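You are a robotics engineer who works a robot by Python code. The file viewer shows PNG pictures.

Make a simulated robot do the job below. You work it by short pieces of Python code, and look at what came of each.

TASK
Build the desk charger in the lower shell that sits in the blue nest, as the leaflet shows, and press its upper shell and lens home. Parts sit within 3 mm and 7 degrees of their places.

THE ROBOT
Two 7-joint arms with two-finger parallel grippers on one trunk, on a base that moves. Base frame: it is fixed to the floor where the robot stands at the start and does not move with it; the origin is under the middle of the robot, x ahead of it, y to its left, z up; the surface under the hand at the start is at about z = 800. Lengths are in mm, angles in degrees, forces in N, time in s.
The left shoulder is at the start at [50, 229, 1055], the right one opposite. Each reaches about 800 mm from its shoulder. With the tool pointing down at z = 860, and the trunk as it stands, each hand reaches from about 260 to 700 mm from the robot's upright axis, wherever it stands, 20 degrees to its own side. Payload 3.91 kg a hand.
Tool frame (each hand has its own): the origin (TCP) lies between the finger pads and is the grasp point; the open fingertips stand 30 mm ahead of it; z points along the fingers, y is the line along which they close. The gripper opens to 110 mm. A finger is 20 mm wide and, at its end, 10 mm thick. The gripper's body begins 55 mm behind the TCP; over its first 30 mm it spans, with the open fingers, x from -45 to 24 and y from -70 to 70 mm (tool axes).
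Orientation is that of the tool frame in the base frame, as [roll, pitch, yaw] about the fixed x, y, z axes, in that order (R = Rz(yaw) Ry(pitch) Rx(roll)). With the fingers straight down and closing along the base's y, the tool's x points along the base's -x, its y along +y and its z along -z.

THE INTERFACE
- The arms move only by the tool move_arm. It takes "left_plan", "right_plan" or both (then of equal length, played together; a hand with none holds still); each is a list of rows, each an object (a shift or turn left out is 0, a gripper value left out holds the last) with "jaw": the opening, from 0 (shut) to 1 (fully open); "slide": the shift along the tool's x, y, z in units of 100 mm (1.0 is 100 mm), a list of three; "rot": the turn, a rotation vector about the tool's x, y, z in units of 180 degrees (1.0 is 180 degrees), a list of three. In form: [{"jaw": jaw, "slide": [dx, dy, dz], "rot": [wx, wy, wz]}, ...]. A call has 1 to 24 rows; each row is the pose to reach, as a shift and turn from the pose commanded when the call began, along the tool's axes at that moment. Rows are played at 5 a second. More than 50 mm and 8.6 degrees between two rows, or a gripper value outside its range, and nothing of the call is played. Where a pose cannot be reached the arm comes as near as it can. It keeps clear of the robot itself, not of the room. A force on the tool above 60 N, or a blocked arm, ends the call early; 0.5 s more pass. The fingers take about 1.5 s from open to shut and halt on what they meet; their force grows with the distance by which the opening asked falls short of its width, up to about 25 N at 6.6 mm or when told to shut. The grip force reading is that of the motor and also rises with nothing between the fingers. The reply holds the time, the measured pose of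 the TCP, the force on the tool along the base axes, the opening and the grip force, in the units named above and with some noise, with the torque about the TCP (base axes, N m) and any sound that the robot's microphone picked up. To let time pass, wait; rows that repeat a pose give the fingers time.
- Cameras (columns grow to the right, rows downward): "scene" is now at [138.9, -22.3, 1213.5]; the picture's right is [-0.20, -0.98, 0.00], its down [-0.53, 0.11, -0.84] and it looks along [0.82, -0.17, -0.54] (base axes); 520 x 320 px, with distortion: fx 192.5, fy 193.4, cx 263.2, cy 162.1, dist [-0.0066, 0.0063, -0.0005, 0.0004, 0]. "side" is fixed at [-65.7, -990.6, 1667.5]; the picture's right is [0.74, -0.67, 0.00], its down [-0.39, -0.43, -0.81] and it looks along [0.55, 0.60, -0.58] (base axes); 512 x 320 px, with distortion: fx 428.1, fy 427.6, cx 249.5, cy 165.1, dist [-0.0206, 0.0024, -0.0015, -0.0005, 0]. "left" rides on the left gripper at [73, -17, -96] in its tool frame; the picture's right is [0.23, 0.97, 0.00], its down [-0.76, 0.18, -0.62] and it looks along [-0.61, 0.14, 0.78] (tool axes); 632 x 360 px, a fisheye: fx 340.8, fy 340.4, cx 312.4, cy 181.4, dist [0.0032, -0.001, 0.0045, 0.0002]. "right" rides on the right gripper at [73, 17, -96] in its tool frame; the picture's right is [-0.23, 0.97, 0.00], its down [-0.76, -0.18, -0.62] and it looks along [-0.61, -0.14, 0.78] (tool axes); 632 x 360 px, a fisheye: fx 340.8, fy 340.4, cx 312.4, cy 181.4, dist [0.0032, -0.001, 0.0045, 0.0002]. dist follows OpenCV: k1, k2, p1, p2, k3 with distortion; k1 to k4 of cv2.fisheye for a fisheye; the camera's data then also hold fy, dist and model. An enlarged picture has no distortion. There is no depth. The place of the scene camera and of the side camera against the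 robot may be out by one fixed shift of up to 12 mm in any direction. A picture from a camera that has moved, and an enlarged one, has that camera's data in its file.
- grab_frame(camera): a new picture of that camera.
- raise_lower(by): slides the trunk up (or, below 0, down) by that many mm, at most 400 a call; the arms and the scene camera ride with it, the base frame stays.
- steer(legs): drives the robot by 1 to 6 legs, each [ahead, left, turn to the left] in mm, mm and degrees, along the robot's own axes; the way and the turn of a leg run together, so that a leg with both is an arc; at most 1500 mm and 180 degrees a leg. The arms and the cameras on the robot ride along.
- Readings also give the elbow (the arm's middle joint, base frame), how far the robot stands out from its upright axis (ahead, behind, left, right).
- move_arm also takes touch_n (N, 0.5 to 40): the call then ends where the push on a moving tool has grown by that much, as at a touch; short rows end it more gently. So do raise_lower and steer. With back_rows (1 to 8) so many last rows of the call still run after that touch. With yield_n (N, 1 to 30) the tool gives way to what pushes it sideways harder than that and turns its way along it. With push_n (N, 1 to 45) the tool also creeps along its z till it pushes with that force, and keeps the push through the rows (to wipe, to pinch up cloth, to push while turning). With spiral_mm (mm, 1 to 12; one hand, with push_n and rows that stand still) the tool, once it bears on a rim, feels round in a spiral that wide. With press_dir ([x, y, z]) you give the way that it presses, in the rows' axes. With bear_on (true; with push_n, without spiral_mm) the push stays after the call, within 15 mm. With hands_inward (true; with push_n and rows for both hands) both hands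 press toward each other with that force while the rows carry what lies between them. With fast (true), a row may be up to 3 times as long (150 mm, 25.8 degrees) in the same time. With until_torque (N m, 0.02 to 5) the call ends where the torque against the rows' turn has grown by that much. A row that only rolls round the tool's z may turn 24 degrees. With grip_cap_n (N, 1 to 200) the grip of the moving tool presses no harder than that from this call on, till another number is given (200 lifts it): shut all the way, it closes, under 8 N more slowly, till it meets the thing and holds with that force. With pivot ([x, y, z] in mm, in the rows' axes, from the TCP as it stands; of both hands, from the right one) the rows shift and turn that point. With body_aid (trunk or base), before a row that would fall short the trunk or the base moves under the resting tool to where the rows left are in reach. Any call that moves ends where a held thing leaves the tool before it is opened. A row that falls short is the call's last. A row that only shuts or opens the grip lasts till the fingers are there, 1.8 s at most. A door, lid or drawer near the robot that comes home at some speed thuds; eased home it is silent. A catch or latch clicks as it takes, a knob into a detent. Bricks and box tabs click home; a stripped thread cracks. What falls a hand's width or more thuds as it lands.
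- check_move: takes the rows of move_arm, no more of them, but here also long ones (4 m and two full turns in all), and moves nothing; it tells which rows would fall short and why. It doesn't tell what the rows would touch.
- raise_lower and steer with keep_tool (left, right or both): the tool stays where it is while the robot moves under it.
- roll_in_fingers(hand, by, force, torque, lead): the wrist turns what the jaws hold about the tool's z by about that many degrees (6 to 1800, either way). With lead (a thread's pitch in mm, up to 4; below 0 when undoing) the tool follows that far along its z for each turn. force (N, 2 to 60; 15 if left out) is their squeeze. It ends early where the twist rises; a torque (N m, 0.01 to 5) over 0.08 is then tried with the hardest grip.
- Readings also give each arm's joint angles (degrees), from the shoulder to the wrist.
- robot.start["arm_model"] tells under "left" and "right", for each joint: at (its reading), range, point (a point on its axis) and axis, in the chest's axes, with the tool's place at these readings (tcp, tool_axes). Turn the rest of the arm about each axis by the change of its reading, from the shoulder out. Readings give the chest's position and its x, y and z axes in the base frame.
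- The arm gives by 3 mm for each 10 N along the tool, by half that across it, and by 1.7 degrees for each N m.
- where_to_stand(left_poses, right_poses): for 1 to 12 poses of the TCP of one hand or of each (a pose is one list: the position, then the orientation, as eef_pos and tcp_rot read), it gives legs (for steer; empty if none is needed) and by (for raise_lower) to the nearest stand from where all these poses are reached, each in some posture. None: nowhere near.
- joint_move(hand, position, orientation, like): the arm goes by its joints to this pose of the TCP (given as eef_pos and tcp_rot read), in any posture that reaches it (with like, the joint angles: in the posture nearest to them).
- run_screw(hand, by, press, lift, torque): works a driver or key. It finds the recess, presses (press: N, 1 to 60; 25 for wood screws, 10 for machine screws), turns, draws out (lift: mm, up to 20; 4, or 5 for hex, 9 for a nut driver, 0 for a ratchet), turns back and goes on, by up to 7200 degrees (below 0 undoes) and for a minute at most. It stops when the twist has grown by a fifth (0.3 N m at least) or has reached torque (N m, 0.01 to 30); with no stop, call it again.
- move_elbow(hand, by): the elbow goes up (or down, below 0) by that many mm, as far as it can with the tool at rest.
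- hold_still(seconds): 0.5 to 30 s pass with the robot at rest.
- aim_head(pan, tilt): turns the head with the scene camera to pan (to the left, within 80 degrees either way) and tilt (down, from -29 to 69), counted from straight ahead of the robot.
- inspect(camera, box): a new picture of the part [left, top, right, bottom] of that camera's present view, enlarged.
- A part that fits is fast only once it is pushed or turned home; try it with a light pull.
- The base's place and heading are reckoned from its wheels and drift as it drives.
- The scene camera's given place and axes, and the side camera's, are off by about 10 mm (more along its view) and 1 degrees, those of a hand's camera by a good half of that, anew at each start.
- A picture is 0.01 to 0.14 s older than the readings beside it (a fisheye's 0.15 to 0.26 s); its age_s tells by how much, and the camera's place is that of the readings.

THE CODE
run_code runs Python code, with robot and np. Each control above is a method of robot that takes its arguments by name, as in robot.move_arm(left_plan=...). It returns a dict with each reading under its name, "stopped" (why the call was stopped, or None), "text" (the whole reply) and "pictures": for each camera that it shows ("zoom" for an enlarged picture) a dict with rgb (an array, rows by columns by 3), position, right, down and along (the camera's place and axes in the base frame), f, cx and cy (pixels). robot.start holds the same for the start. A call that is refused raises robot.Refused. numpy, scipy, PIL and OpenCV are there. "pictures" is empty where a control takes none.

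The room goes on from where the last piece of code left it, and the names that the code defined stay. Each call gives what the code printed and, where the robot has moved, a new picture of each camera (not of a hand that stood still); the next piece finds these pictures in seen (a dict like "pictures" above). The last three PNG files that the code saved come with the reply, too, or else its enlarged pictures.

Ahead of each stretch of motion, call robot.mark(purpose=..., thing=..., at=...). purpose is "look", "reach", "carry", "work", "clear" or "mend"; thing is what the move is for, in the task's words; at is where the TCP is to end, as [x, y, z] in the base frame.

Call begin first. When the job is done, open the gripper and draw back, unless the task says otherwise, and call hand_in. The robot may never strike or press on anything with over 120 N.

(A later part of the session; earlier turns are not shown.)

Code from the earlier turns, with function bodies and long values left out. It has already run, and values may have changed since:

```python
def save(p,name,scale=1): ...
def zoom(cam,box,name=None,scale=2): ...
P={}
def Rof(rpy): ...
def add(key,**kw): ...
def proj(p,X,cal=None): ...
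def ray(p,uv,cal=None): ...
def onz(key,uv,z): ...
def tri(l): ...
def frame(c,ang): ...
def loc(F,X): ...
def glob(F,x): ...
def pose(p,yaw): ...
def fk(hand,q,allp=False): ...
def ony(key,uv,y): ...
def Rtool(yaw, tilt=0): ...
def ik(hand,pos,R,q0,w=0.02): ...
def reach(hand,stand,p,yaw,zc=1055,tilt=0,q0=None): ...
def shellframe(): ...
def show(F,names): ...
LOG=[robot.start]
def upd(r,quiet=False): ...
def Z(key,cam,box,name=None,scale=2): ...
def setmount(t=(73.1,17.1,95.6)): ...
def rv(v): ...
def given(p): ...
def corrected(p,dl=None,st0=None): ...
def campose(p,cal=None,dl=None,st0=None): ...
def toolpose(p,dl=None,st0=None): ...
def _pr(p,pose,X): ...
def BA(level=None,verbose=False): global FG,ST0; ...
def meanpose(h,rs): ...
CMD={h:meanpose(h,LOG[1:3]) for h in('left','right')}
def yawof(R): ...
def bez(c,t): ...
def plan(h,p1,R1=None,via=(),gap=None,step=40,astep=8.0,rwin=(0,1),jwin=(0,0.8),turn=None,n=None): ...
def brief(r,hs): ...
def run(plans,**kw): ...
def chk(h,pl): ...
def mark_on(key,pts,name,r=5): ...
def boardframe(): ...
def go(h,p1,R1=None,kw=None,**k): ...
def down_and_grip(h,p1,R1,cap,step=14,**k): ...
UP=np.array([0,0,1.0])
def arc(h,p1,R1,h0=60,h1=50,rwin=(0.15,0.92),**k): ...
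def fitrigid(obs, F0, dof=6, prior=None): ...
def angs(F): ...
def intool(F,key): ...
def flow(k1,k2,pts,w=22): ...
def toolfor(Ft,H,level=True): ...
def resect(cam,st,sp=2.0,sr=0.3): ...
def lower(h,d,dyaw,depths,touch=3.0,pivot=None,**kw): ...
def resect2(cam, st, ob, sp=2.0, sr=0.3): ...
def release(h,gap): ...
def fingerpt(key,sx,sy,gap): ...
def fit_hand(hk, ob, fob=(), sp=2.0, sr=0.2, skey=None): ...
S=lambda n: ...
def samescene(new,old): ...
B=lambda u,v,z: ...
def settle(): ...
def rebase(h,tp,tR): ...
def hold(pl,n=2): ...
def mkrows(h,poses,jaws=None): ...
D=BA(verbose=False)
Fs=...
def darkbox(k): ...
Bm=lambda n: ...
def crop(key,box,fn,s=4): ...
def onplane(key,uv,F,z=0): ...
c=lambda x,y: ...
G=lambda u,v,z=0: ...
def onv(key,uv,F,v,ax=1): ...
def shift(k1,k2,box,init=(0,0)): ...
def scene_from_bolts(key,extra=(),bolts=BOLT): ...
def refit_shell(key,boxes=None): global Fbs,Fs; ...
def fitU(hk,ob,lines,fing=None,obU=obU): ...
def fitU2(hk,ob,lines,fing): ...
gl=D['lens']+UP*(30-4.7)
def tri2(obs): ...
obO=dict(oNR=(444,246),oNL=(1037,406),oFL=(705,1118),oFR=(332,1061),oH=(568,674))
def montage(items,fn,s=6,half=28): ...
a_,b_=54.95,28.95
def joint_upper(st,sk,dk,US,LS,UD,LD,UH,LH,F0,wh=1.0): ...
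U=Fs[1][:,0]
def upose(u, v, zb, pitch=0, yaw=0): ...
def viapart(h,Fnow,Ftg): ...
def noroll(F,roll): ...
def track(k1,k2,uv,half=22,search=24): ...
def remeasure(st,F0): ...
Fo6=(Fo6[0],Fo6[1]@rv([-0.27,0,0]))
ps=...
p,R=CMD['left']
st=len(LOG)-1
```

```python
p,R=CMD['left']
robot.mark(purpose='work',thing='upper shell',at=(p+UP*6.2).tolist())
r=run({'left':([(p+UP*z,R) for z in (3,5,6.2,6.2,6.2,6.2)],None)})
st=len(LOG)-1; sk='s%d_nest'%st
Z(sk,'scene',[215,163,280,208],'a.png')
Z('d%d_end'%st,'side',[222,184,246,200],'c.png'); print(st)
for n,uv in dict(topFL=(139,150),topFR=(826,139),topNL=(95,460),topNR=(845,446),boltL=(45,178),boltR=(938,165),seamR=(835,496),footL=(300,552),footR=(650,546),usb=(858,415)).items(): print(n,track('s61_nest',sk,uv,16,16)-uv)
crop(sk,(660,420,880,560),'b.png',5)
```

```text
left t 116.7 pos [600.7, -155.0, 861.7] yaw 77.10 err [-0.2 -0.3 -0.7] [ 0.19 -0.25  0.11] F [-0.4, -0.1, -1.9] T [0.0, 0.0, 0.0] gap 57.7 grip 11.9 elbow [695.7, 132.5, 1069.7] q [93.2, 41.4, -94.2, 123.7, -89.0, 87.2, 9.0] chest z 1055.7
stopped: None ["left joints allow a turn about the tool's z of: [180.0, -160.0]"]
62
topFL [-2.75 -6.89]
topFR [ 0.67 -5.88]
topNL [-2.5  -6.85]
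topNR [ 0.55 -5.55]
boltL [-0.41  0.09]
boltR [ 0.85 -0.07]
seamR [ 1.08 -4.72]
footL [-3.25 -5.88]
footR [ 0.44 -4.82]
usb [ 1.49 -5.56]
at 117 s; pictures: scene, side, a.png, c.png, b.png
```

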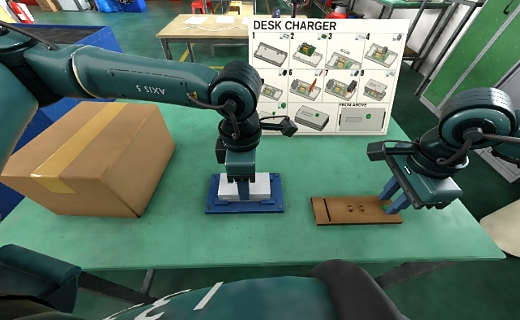

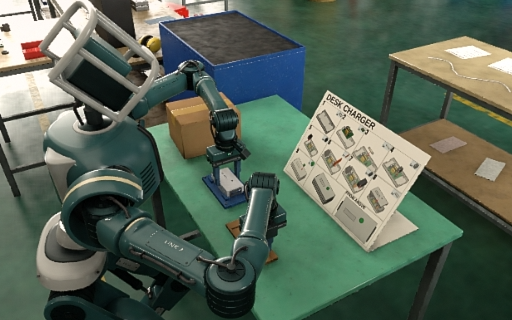

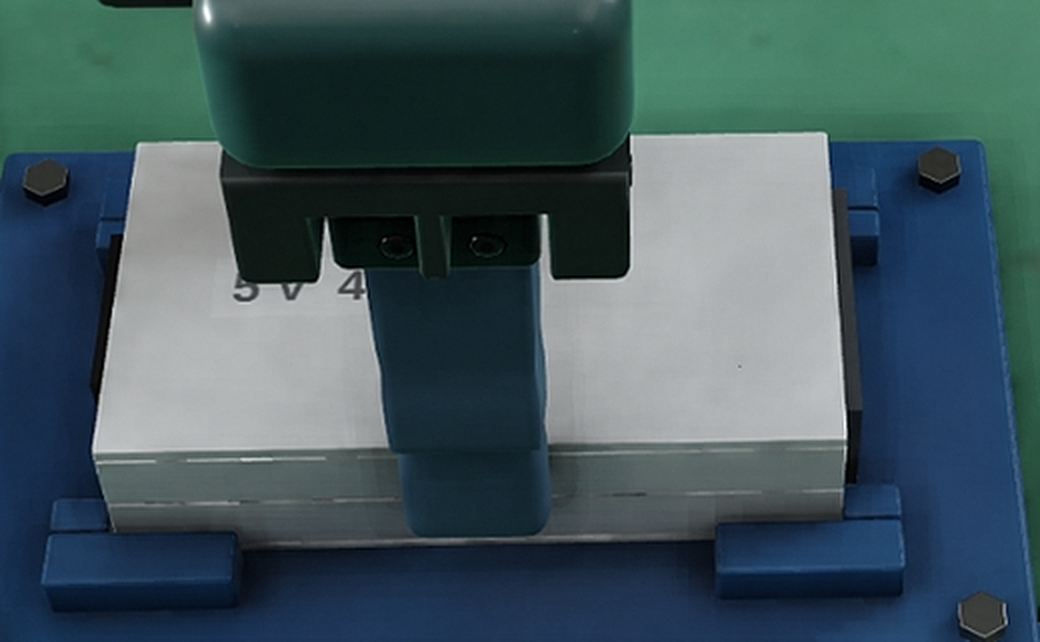

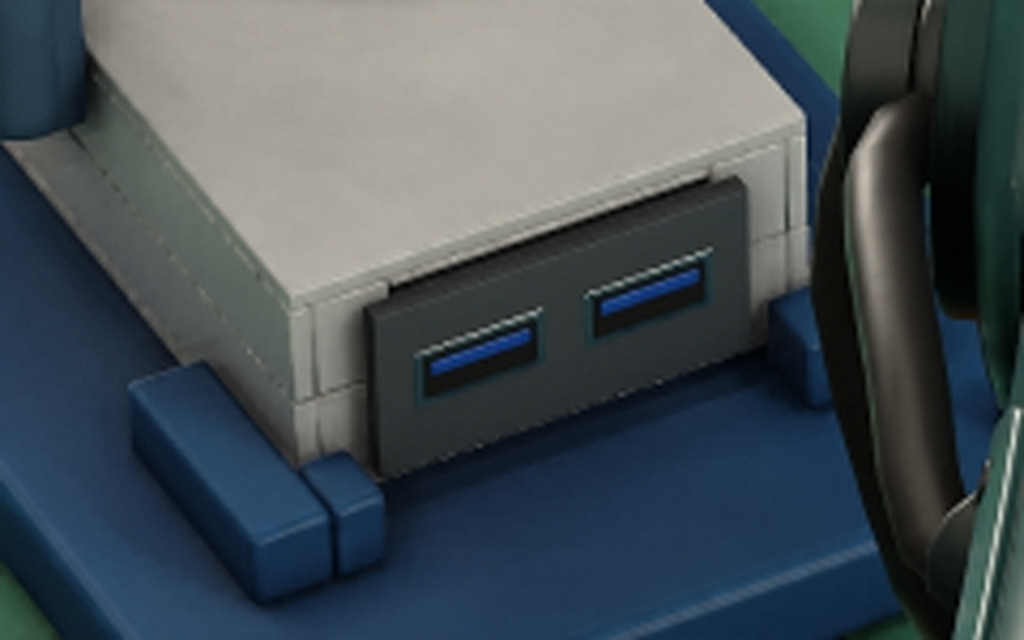

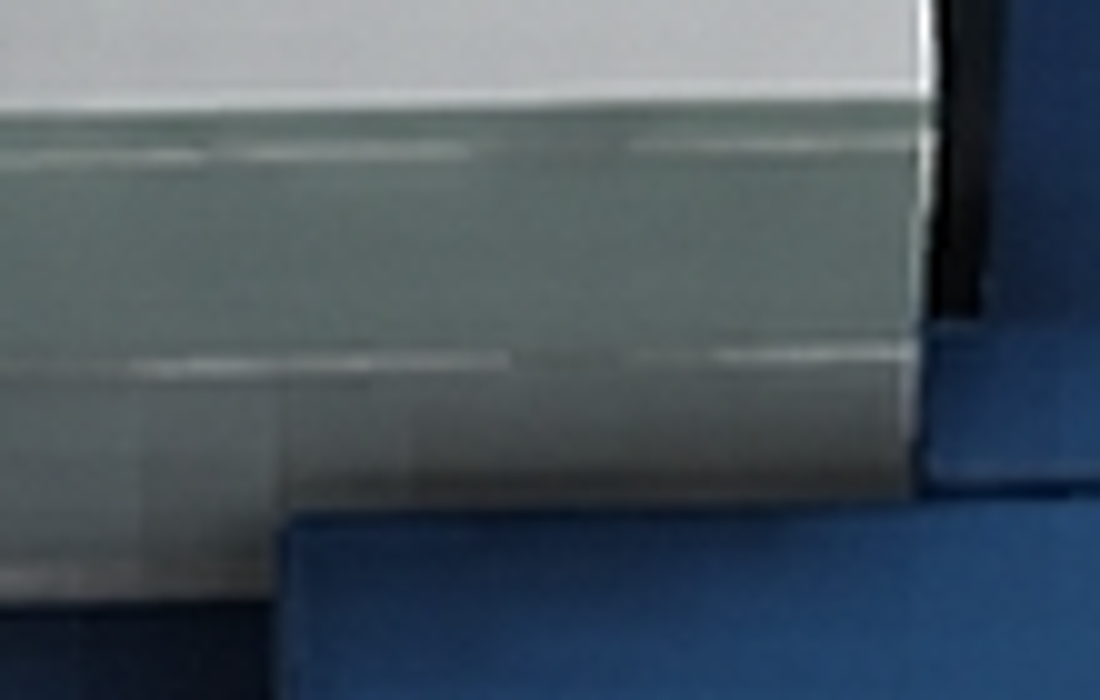

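```python
p,R=CMD['left']
robot.mark(purpose='carry',thing='upper shell',at=(p-UP*2.1).tolist())
r=run({'left':([(p-UP*1.3,R),(p-UP*2.1,R)],None)})
p,R=CMD['left']; park=np.array([515,40,935.])
robot.mark(purpose='clear',thing='upper shell',at=park.tolist())
CMD['left']=(p+UP*16,R)
pl=plan('left',park,Rtool(yawof(R)),via=[p+UP*60],step=42)
CMD['left']=(p,R)
pl=([(p,R),(p+UP*6,R),(p+UP*16,R)]+pl[0],[68/110]+[None]*(len(pl[0])+2))
for q,_ in pl[0]: print(q)
t=robot.check_move(left_plan=mkrows('left',*pl))['text']; print(t)
if t.startswith('every row'):
    r=run({'left':pl})
    st=len(LOG)-1; print(st)
    Z('s%d_nest'%st,'scene',[215,163,280,208],'a.png')
    Z('d%d_nest'%st,'side',[195,165,260,212],'b.png')
    Z('r%d_in'%st,'right',[255,70,385,175],'c.png')
```

```text
left t 117.3 pos [600.7, -154.6, 861.3] yaw 77.10 err [-0.2  0.1  1. ] [ 0.1  -0.22  0.11] F [-0.5, -0.6, -0.6] T [-0.04, 0.01, 0.01] gap 57.7 grip 12.1 elbow [694.0, 128.4, 1068.8] q [93.0, 41.4, -94.3, 123.7, -89.3, 87.0, 9.0] chest z 1055.7
stopped: None ["left joints allow a turn about the tool's z of: [180.0, -160.0]"]
[ 600.9 -154.7  860.3]
[ 600.9 -154.7  866.3]
[ 600.9 -154.7  876.3]
[ 596.63 -145.02  894.46]
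[ 584.79 -118.19  908.91]
[569.38 -83.26 918.85]
[552.79 -45.66 925.75]
[536.97  -9.8  930.41]
[523.77  20.13 933.38]
[515.  40. 935.]
left hand would fall short: row 7, 8, 9, 10 (row 7: joint 4 at its end (1 is at the shoulder); short by 8.0 mm and 0.0 degrees; the last pose is in reach with the trunk moved by -200.0 mm; with body_aid the robot looks for a place from which the rows are in reach)
at 117 s; pictures: scene, side
```

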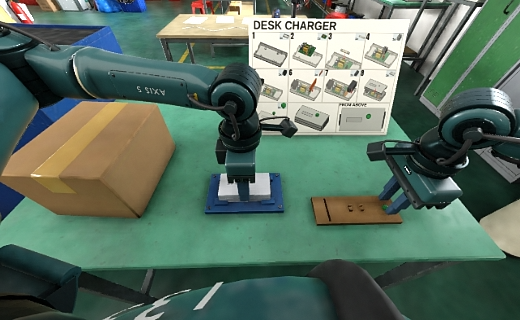

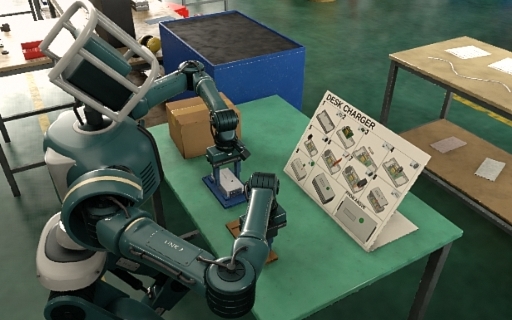

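```python
p,R=CMD['left']; park=np.array([775,-45,965.])
robot.mark(purpose='clear',thing='upper shell',at=park.tolist())
CMD['left']=(p+UP*16,R)
pl=plan('left',park,Rtool(yawof(R)),via=[p+UP*75],step=42)
CMD['left']=(p,R)
pl=([(p,R),(p+UP*6,R),(p+UP*16,R)]+pl[0],[68/110]+[None]*(len(pl[0])+2))
for q,_ in pl[0]: print(q)
t=robot.check_move(left_plan=mkrows('left',*pl))['text']; print(t)
if t.startswith('every row'):
    r=run({'left':pl})
    st=len(LOG)-1; print(st)
    Z('s%d_nest'%st,'scene',[215,163,280,208],'a.png')
    Z('d%d_nest'%st,'side',[195,165,260,212],'b.png')
    Z('r%d_in'%st,'right',[255,70,385,175],'c.png')
```

```text
[ 600.9 -154.7  860.3]
[ 600.9 -154.7  866.3]
[ 600.9 -154.7  876.3]
[ 605.25 -151.96  894.21]
[ 621.93 -141.45  913.78]
[ 647.47 -125.36  929.49]
[ 677.16 -106.65  941.56]
[707.6  -87.47 950.72]
[735.87 -69.66 957.48]
[759.22 -54.94 962.18]
[775. -45. 965.]
every row is in reach
left t 120.2 pos [776.3, -44.3, 965.8] yaw 77.10 err [1.3 0.7 0.8] [0.22 0.05 0.12] F [0.1, 0.2, -0.3] T [-0.04, -0.01, -0.01] gap 67.3 grip 0.1 elbow [664.9, 226.8, 1092.7] q [100.6, 59.9, -86.5, 100.4, -82.3, 101.7, -31.8] chest z 1061.2
stopped: None ["left joints allow a turn about the tool's z of: [140.0, -200.0]"]
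64
at 120 s; pictures: scene, left, side, a.png, b.png, c.png
```

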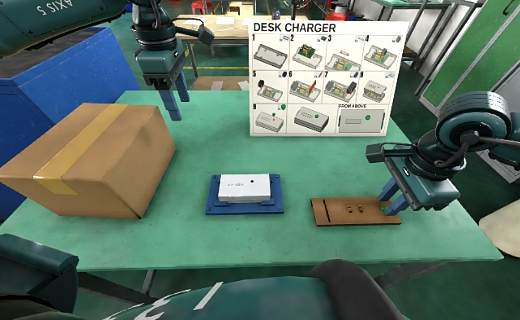

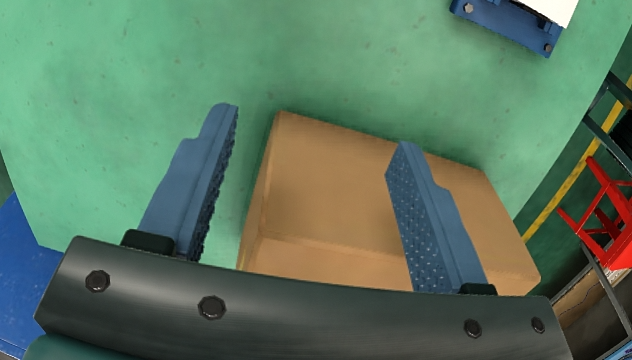

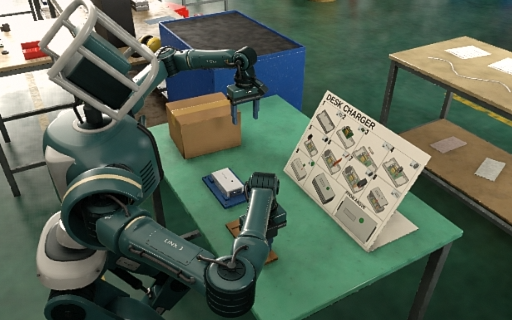

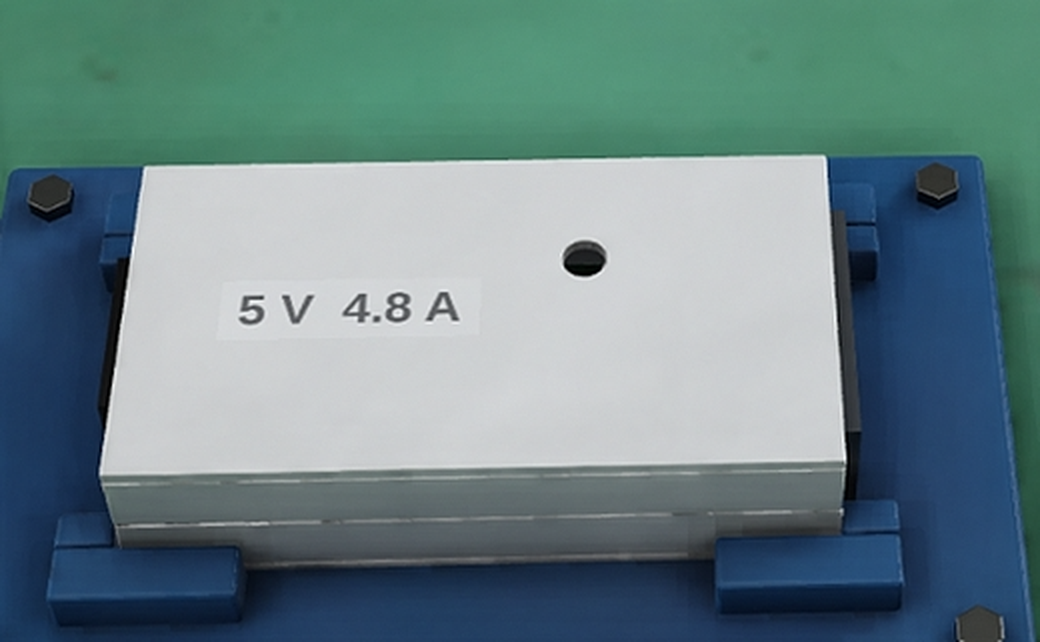

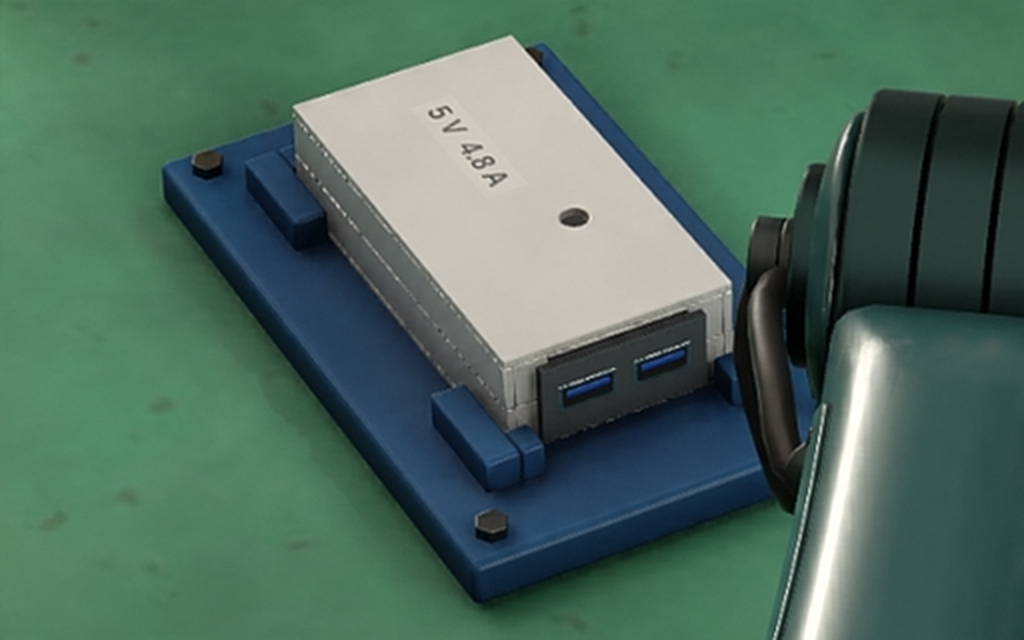

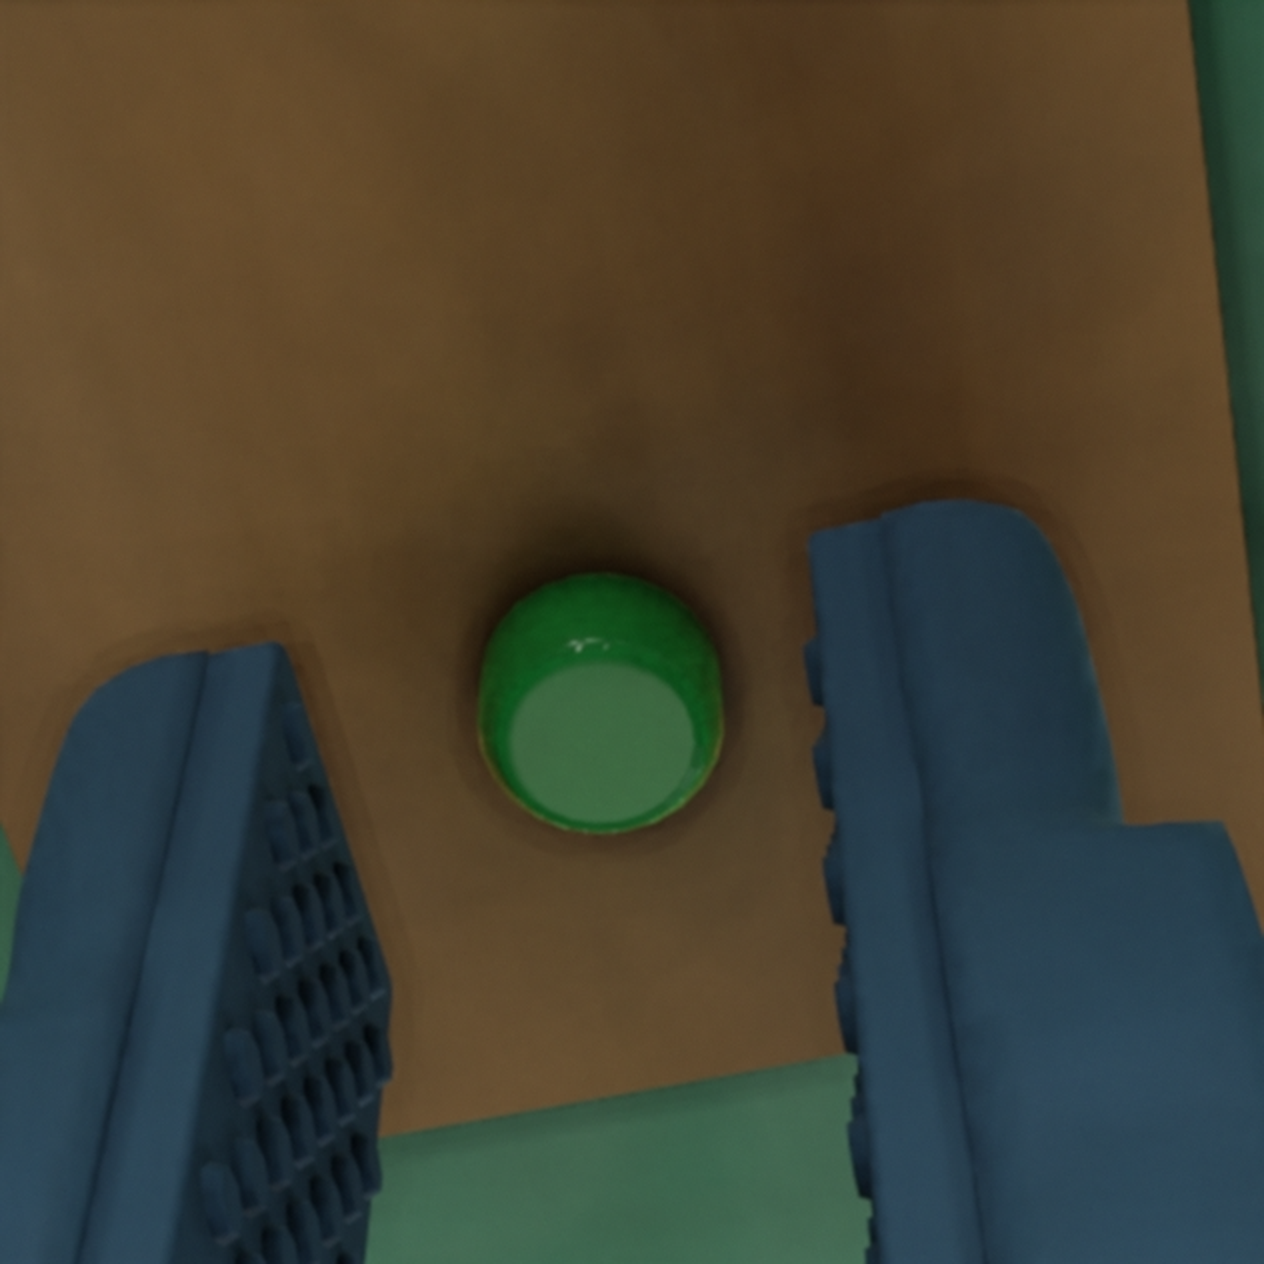

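```python
Z('r64_all','right',[200,0,440,200],'a.png')
Z('s64_lens','scene',[362,183,418,228],'b.png')
Z('s64_nest2','scene',[215,166,280,211])
Z('s64_leaf','scene',[248,100,392,140],'c.png')
print(robot.grab_frame(camera='right')['text'][:300])
print(LOG[-1]['right_eef_pos'],LOG[-1]['right_tcp_rot'],LOG[-1]['right_finger_gap'],CMD['right'][0])
```

```text
taken
[484.3, -437.8, 853.7] [179.7, -0.3, 76.9] 22.6 [ 483.5  -438.82  853.  ]
at 120 s; pictures: a.png, b.png, c.png
```

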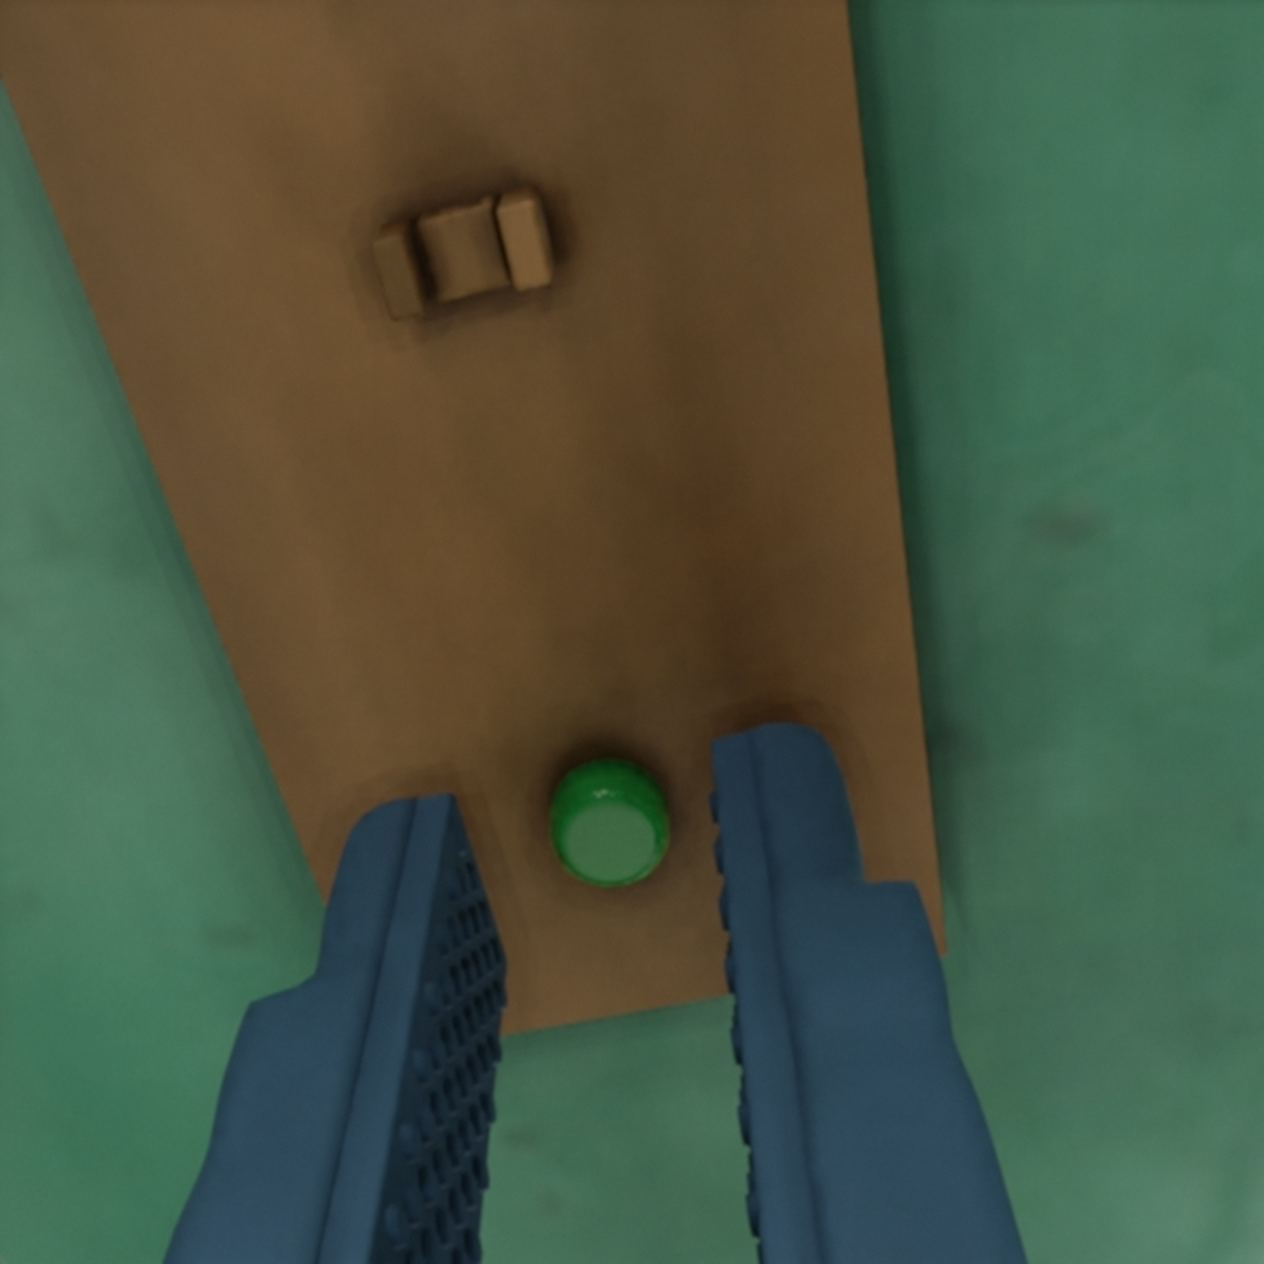

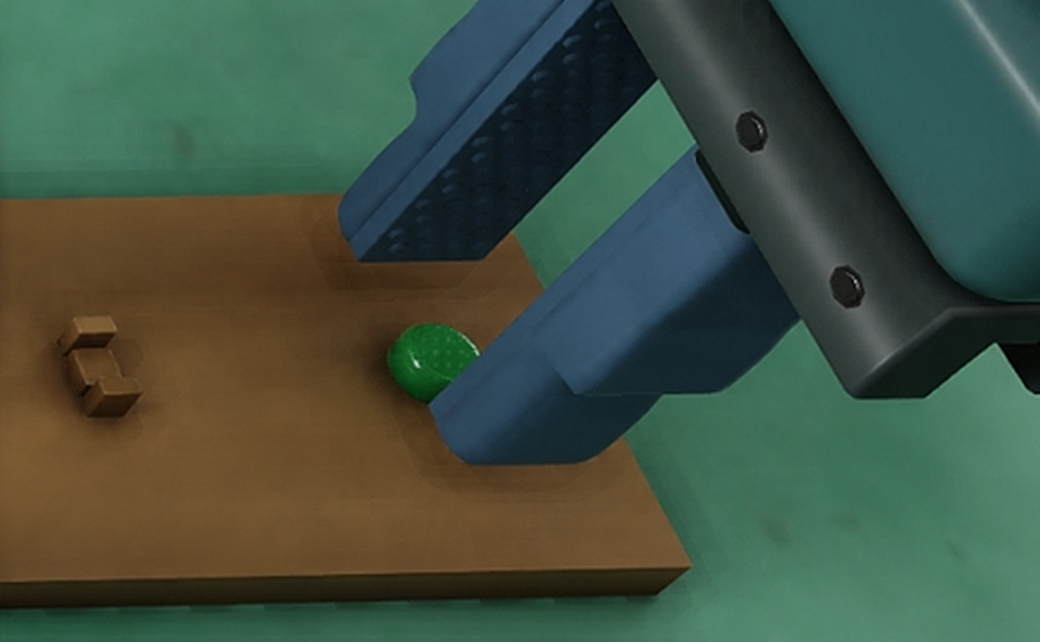

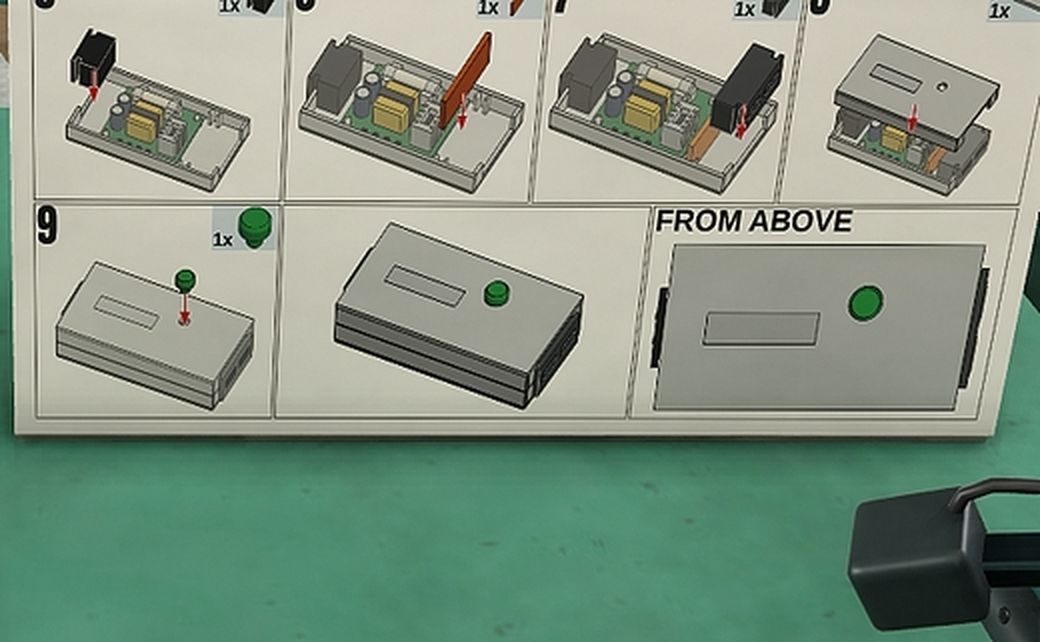

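```python
ob=[('s64_nest',D[n],track('s41_nest','s64_nest',proj(P['s41_nest'],D[n]),24,40)) for n in ('bFL','bFR')]+[('s64_nest',D['bNR'],(980,626)),('s64_lens',D['tNR'],(691,567))]
print(ob)
resect2('scene',64,ob,2.0,0.3)
print('lens in scene',proj(P['s64_lens'],D['lens']))
# closed charger: frame on the upper shell's top face
Fc=fitrigid([('s64_nest',X,uv) for X,uv in {(-a_,b_,0):(144,166),(a_,b_,0):(826,155),(a_,-b_,0):(844,460),(-a_,-b_,0):(99,475),(15.95,9,0):(585,258.5)}.items()]+[('d64_nest',X,uv) for X,uv in {(-a_,-b_,0):(292,105),(a_,-b_,0):(503,364),(a_,b_,0):(731,283),(-a_,b_,0):(513,35),(15.95,9,0):(573.5,217)}.items()],(G(0,0,13.6),Fs[1]),4)
print(loc(Fs,Fc[0]),angs(Fc)); hole=glob(Fc,[15.95,9,0]); print('hole',hole)
ob=[('r64_in',D['lens'],(602.5,741.5)),('r64_all',D['tFR'],(946,953))]
tp,tR=fit_hand('r64_in',ob,[('s64_lens',1,1,22.6,(359,261)),('s64_lens',-1,1,22.6,(485,260)),('s64_lens',1,-1,22.6,(430,405))],sp=2.5,sr=0.25)
print(tp,angs((tp,tR)),tR.T@(D['lens']-tp))
Ftr=(D['tFR'],Fs[1])
for uv in [(848,5),(930,790),(5,85),(325,900)]: print(onplane('r64_all',uv,Ftr))
Fl=(D['lens'],Fs[1])
for uv,z in [((511,745),0),((694,738),0),((602,661),0),((603,822),0),((478,722),-1.3),((724,718),-1.3),((601,833),-1.3),((602,572),-5.8)]: print(onplane('r64_in',uv,Fl,z))
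```

```text
[('s64_nest', array([660.79, -89.28, 814.51]), array([ 49.11, 191.84])), ('s64_nest', array([ 626.13, -237.26,  814.45]), array([937.15, 179.22])), ('s64_nest', array([ 542.39, -217.67,  814.59]), (980, 626)), ('s64_lens', array([ 446.78, -455.86,  808.93]), (691, 567))]
resect scene 64 [-0.13  0.13 -0.08 -0.05  0.01  0.03] res [ 0.1 -0.4  0.   0.1 -0.2  0.5  0.  -0.2]
lens in scene [443.91 353.89]
fit res [-0.3 -1.   0.2 -0.4  1.6  0.8 -1.2 -0.3 -1.  -0.5  0.4  1.3 -0.4 -1.3  0.4  0.4 -1.2  0.7  0.3  1.1]
[-0.01  0.25 13.97] [   0.      0.   -103.05]
hole [ 606.53 -171.41  839.29]
hand ('right', 64) [-0.41  0.64  0.99  0.04 -0.15 -0.12] res [-0.1 -2.   0.3  0.5 -1.6  0.1 -2.4 -0.2 -1.8  0.8]
[ 483.57 -436.69  851.74] [179.51  -0.34  76.8 ] [-2.31  0.1  37.04]
[-87.05   0.8    0.  ]
[-20.19   0.23   0.  ]
[-97.01 -63.11   0.  ]
[-21.72 -63.5    0.  ]
[-0.59 -4.41  0.  ]
[1.04 4.32 0.  ]
[-4.03  0.91  0.  ]
[ 4.63 -1.03  0.  ]
[-1.49 -5.88 -1.3 ]
[ 1.01  5.85 -1.3 ]
[ 5.99 -1.44 -1.3 ]
[-5.74  1.31 -5.8 ]
at 120 s; pictures: none, as the robot has not moved
```

```python
rebase('right',tp,tR); p,R=CMD['right']
robot.mark(purpose='reach',thing='lens',at=gl.tolist())
d=1.5*U
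ps=[(p+d*a-UP*z,R) for a,z in ((0.6,3),(1,7),(1,10),(1,11.2),(1,11.2),(1,11.2))]
r=run({'right':(ps,[20/110,18/110,None,None,None,None])},touch_n=3)
st=len(LOG)-1; print(st)
Z('r%d_all'%st,'right',[200,0,440,200])
Z('r%d_in'%st,'right',[255,70,385,175],'a.png')
Z('s%d_lens'%st,'scene',[362,183,418,228],'b.png')
```

```text
right t 121.5 pos [483.9, -437.7, 840.8] yaw -103.10 err [0.66 0.45 0.26] [ 0.22 -0.36  0.1 ] F [0.3, 0.9, -0.1] T [0.02, 0.01, 0.0] gap 18.5 grip 0.0 elbow [236.6, -608.8, 1045.6] q [86.5, 49.5, -91.6, 118.1, -94.1, 86.9, -38.0] chest z 1061.2
stopped: None ["right joints allow a turn about the tool's z of: [210.0, -130.0]"]
65
at 122 s; pictures: scene, right, side, a.png, b.png
```

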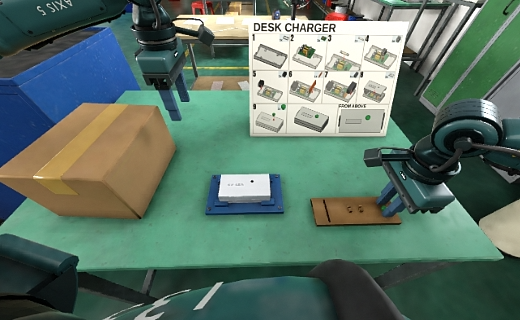

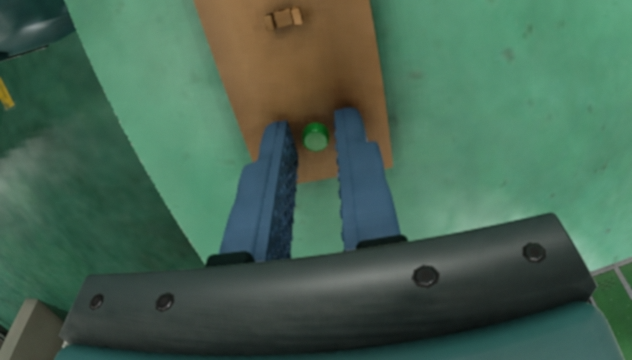

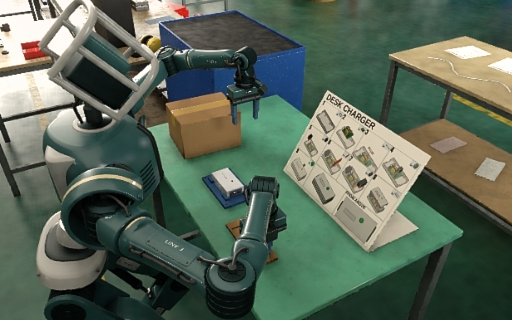

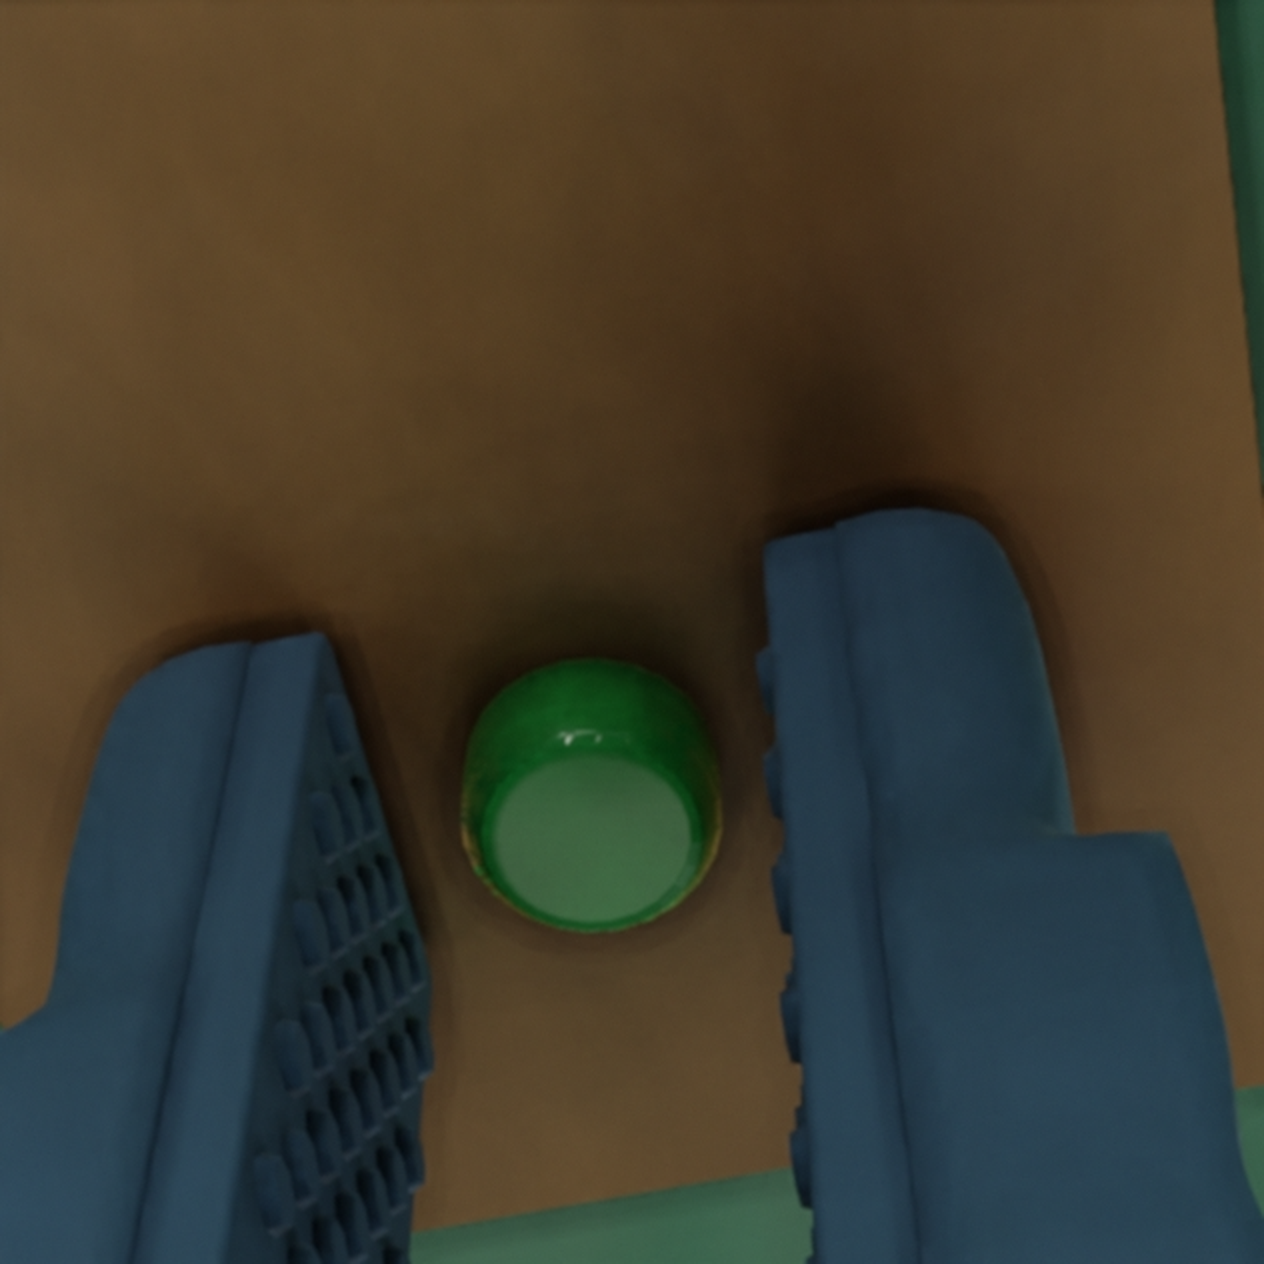

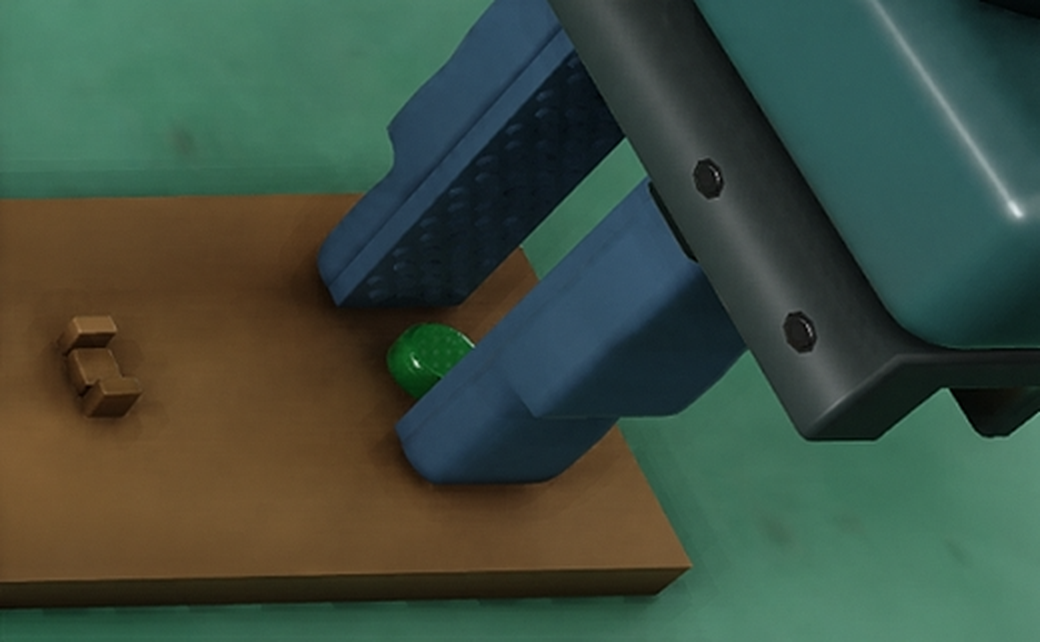

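```python
samescene('s65_lens','s64_lens')
ob=[('r65_in',D['lens'],(592.5,838)),('r65_all',D['tFR'],track('r64_all','r65_all',(946,953),14,80))]
print(ob)
tp,tR=fit_hand('r65_in',ob[:1],[('s65_lens',1,1,18.5,(338,306)),('s65_lens',-1,1,18.5,(459,305)),('s65_lens',1,-1,18.5,(397,431))],sp=2.5,sr=0.25)
print(tp,angs((tp,tR)),tR.T@(D['lens']-tp))
for uv,z in [((494,841),0),((691,835),0),((460,820),-1.3),((722,814),-1.3)]: print(onplane('r65_in',uv,Fl,z))
Z('r65_all','right',[200,0,440,200],'a.png')
```

```text
[('r65_in', array([ 483.5 , -438.82,  814.7 ]), (592.5, 838)), ('r65_all', array([ 508.76, -470.38,  808.91]), array([906.97, 918.9 ]))]
hand ('right', 65) [-0.76  0.95 -0.32 -0.02 -0.02  0.03] res [-0.  -1.2 -1.2  1.2 -1.   0.8 -2.  -0.7]
[ 483.54 -437.96  840.67] [179.66  -0.31  76.92] [-0.99 -0.   25.97]
[-0.71 -4.44  0.  ]
[0.98 4.37 0.  ]
[-1.38 -5.91 -1.3 ]
[ 0.98  5.84 -1.3 ]
at 122 s; pictures: a.png
```

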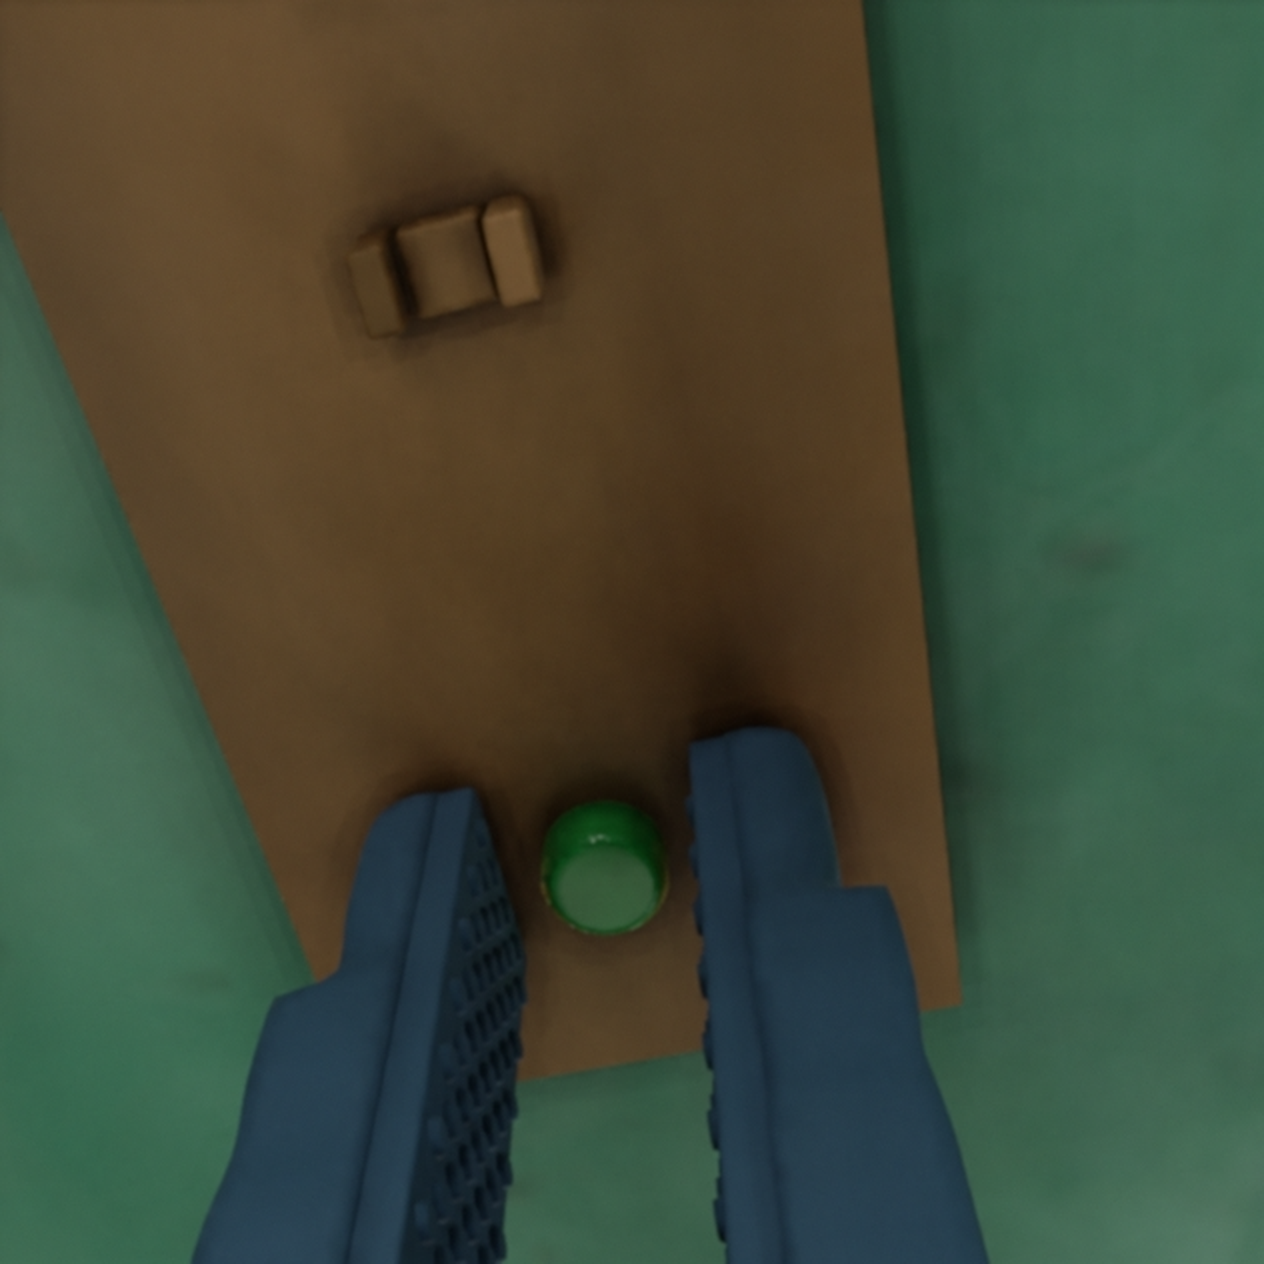

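```python
p,R=CMD['right']
r=run({'right':([(p-UP*0.95,R),(p-UP*0.95,R)],[None,0.0])},grip_cap_n=7)
Z('r66_in','right',[255,70,385,175],'c.png')
p,R=CMD['right']
robot.mark(purpose='carry',thing='lens',at=(hole+UP*31).tolist())
r=run({'right':([(p+UP*z,R) for z in (2.5,7,13,17,17,17)],None)})
st=len(LOG)-1; print(st)
Z('r%d_all'%st,'right',[200,0,440,200])
Z('r%d_in'%st,'right',[255,70,385,175],'a.png')
Z('s%d_lens'%st,'scene',[362,183,418,228],'b.png')
```

```text
right t 122.4 pos [484.2, -437.9, 840.2] yaw -103.10 err [0.96 0.25 0.61] [ 0.22 -0.36  0.1 ] F [0.0, 0.4, 1.1] T [0.02, 0.0, 0.02] gap 11.4 grip 5.7 elbow [236.6, -608.8, 1045.6] q [86.4, 49.5, -91.7, 118.1, -94.2, 86.8, -38.0] chest z 1061.2
stopped: None ["right joints allow a turn about the tool's z of: [210.0, -130.0]"]
right t 123.7 pos [484.9, -439.5, 856.3] yaw -103.10 err [ 1.66 -1.35 -0.29] [ 0.22 -0.36  0.1 ] F [0.7, -0.8, 0.3] T [0.02, 0.0, 0.02] gap 11.3 grip 5.0 elbow [237.3, -612.4, 1051.6] q [88.0, 49.8, -90.3, 118.3, -92.1, 88.5, -38.2] chest z 1061.2
stopped: None ["right joints allow a turn about the tool's z of: [210.0, -130.0]"]
67
at 124 s; pictures: scene, right, side, c.png, a.png, b.png
```

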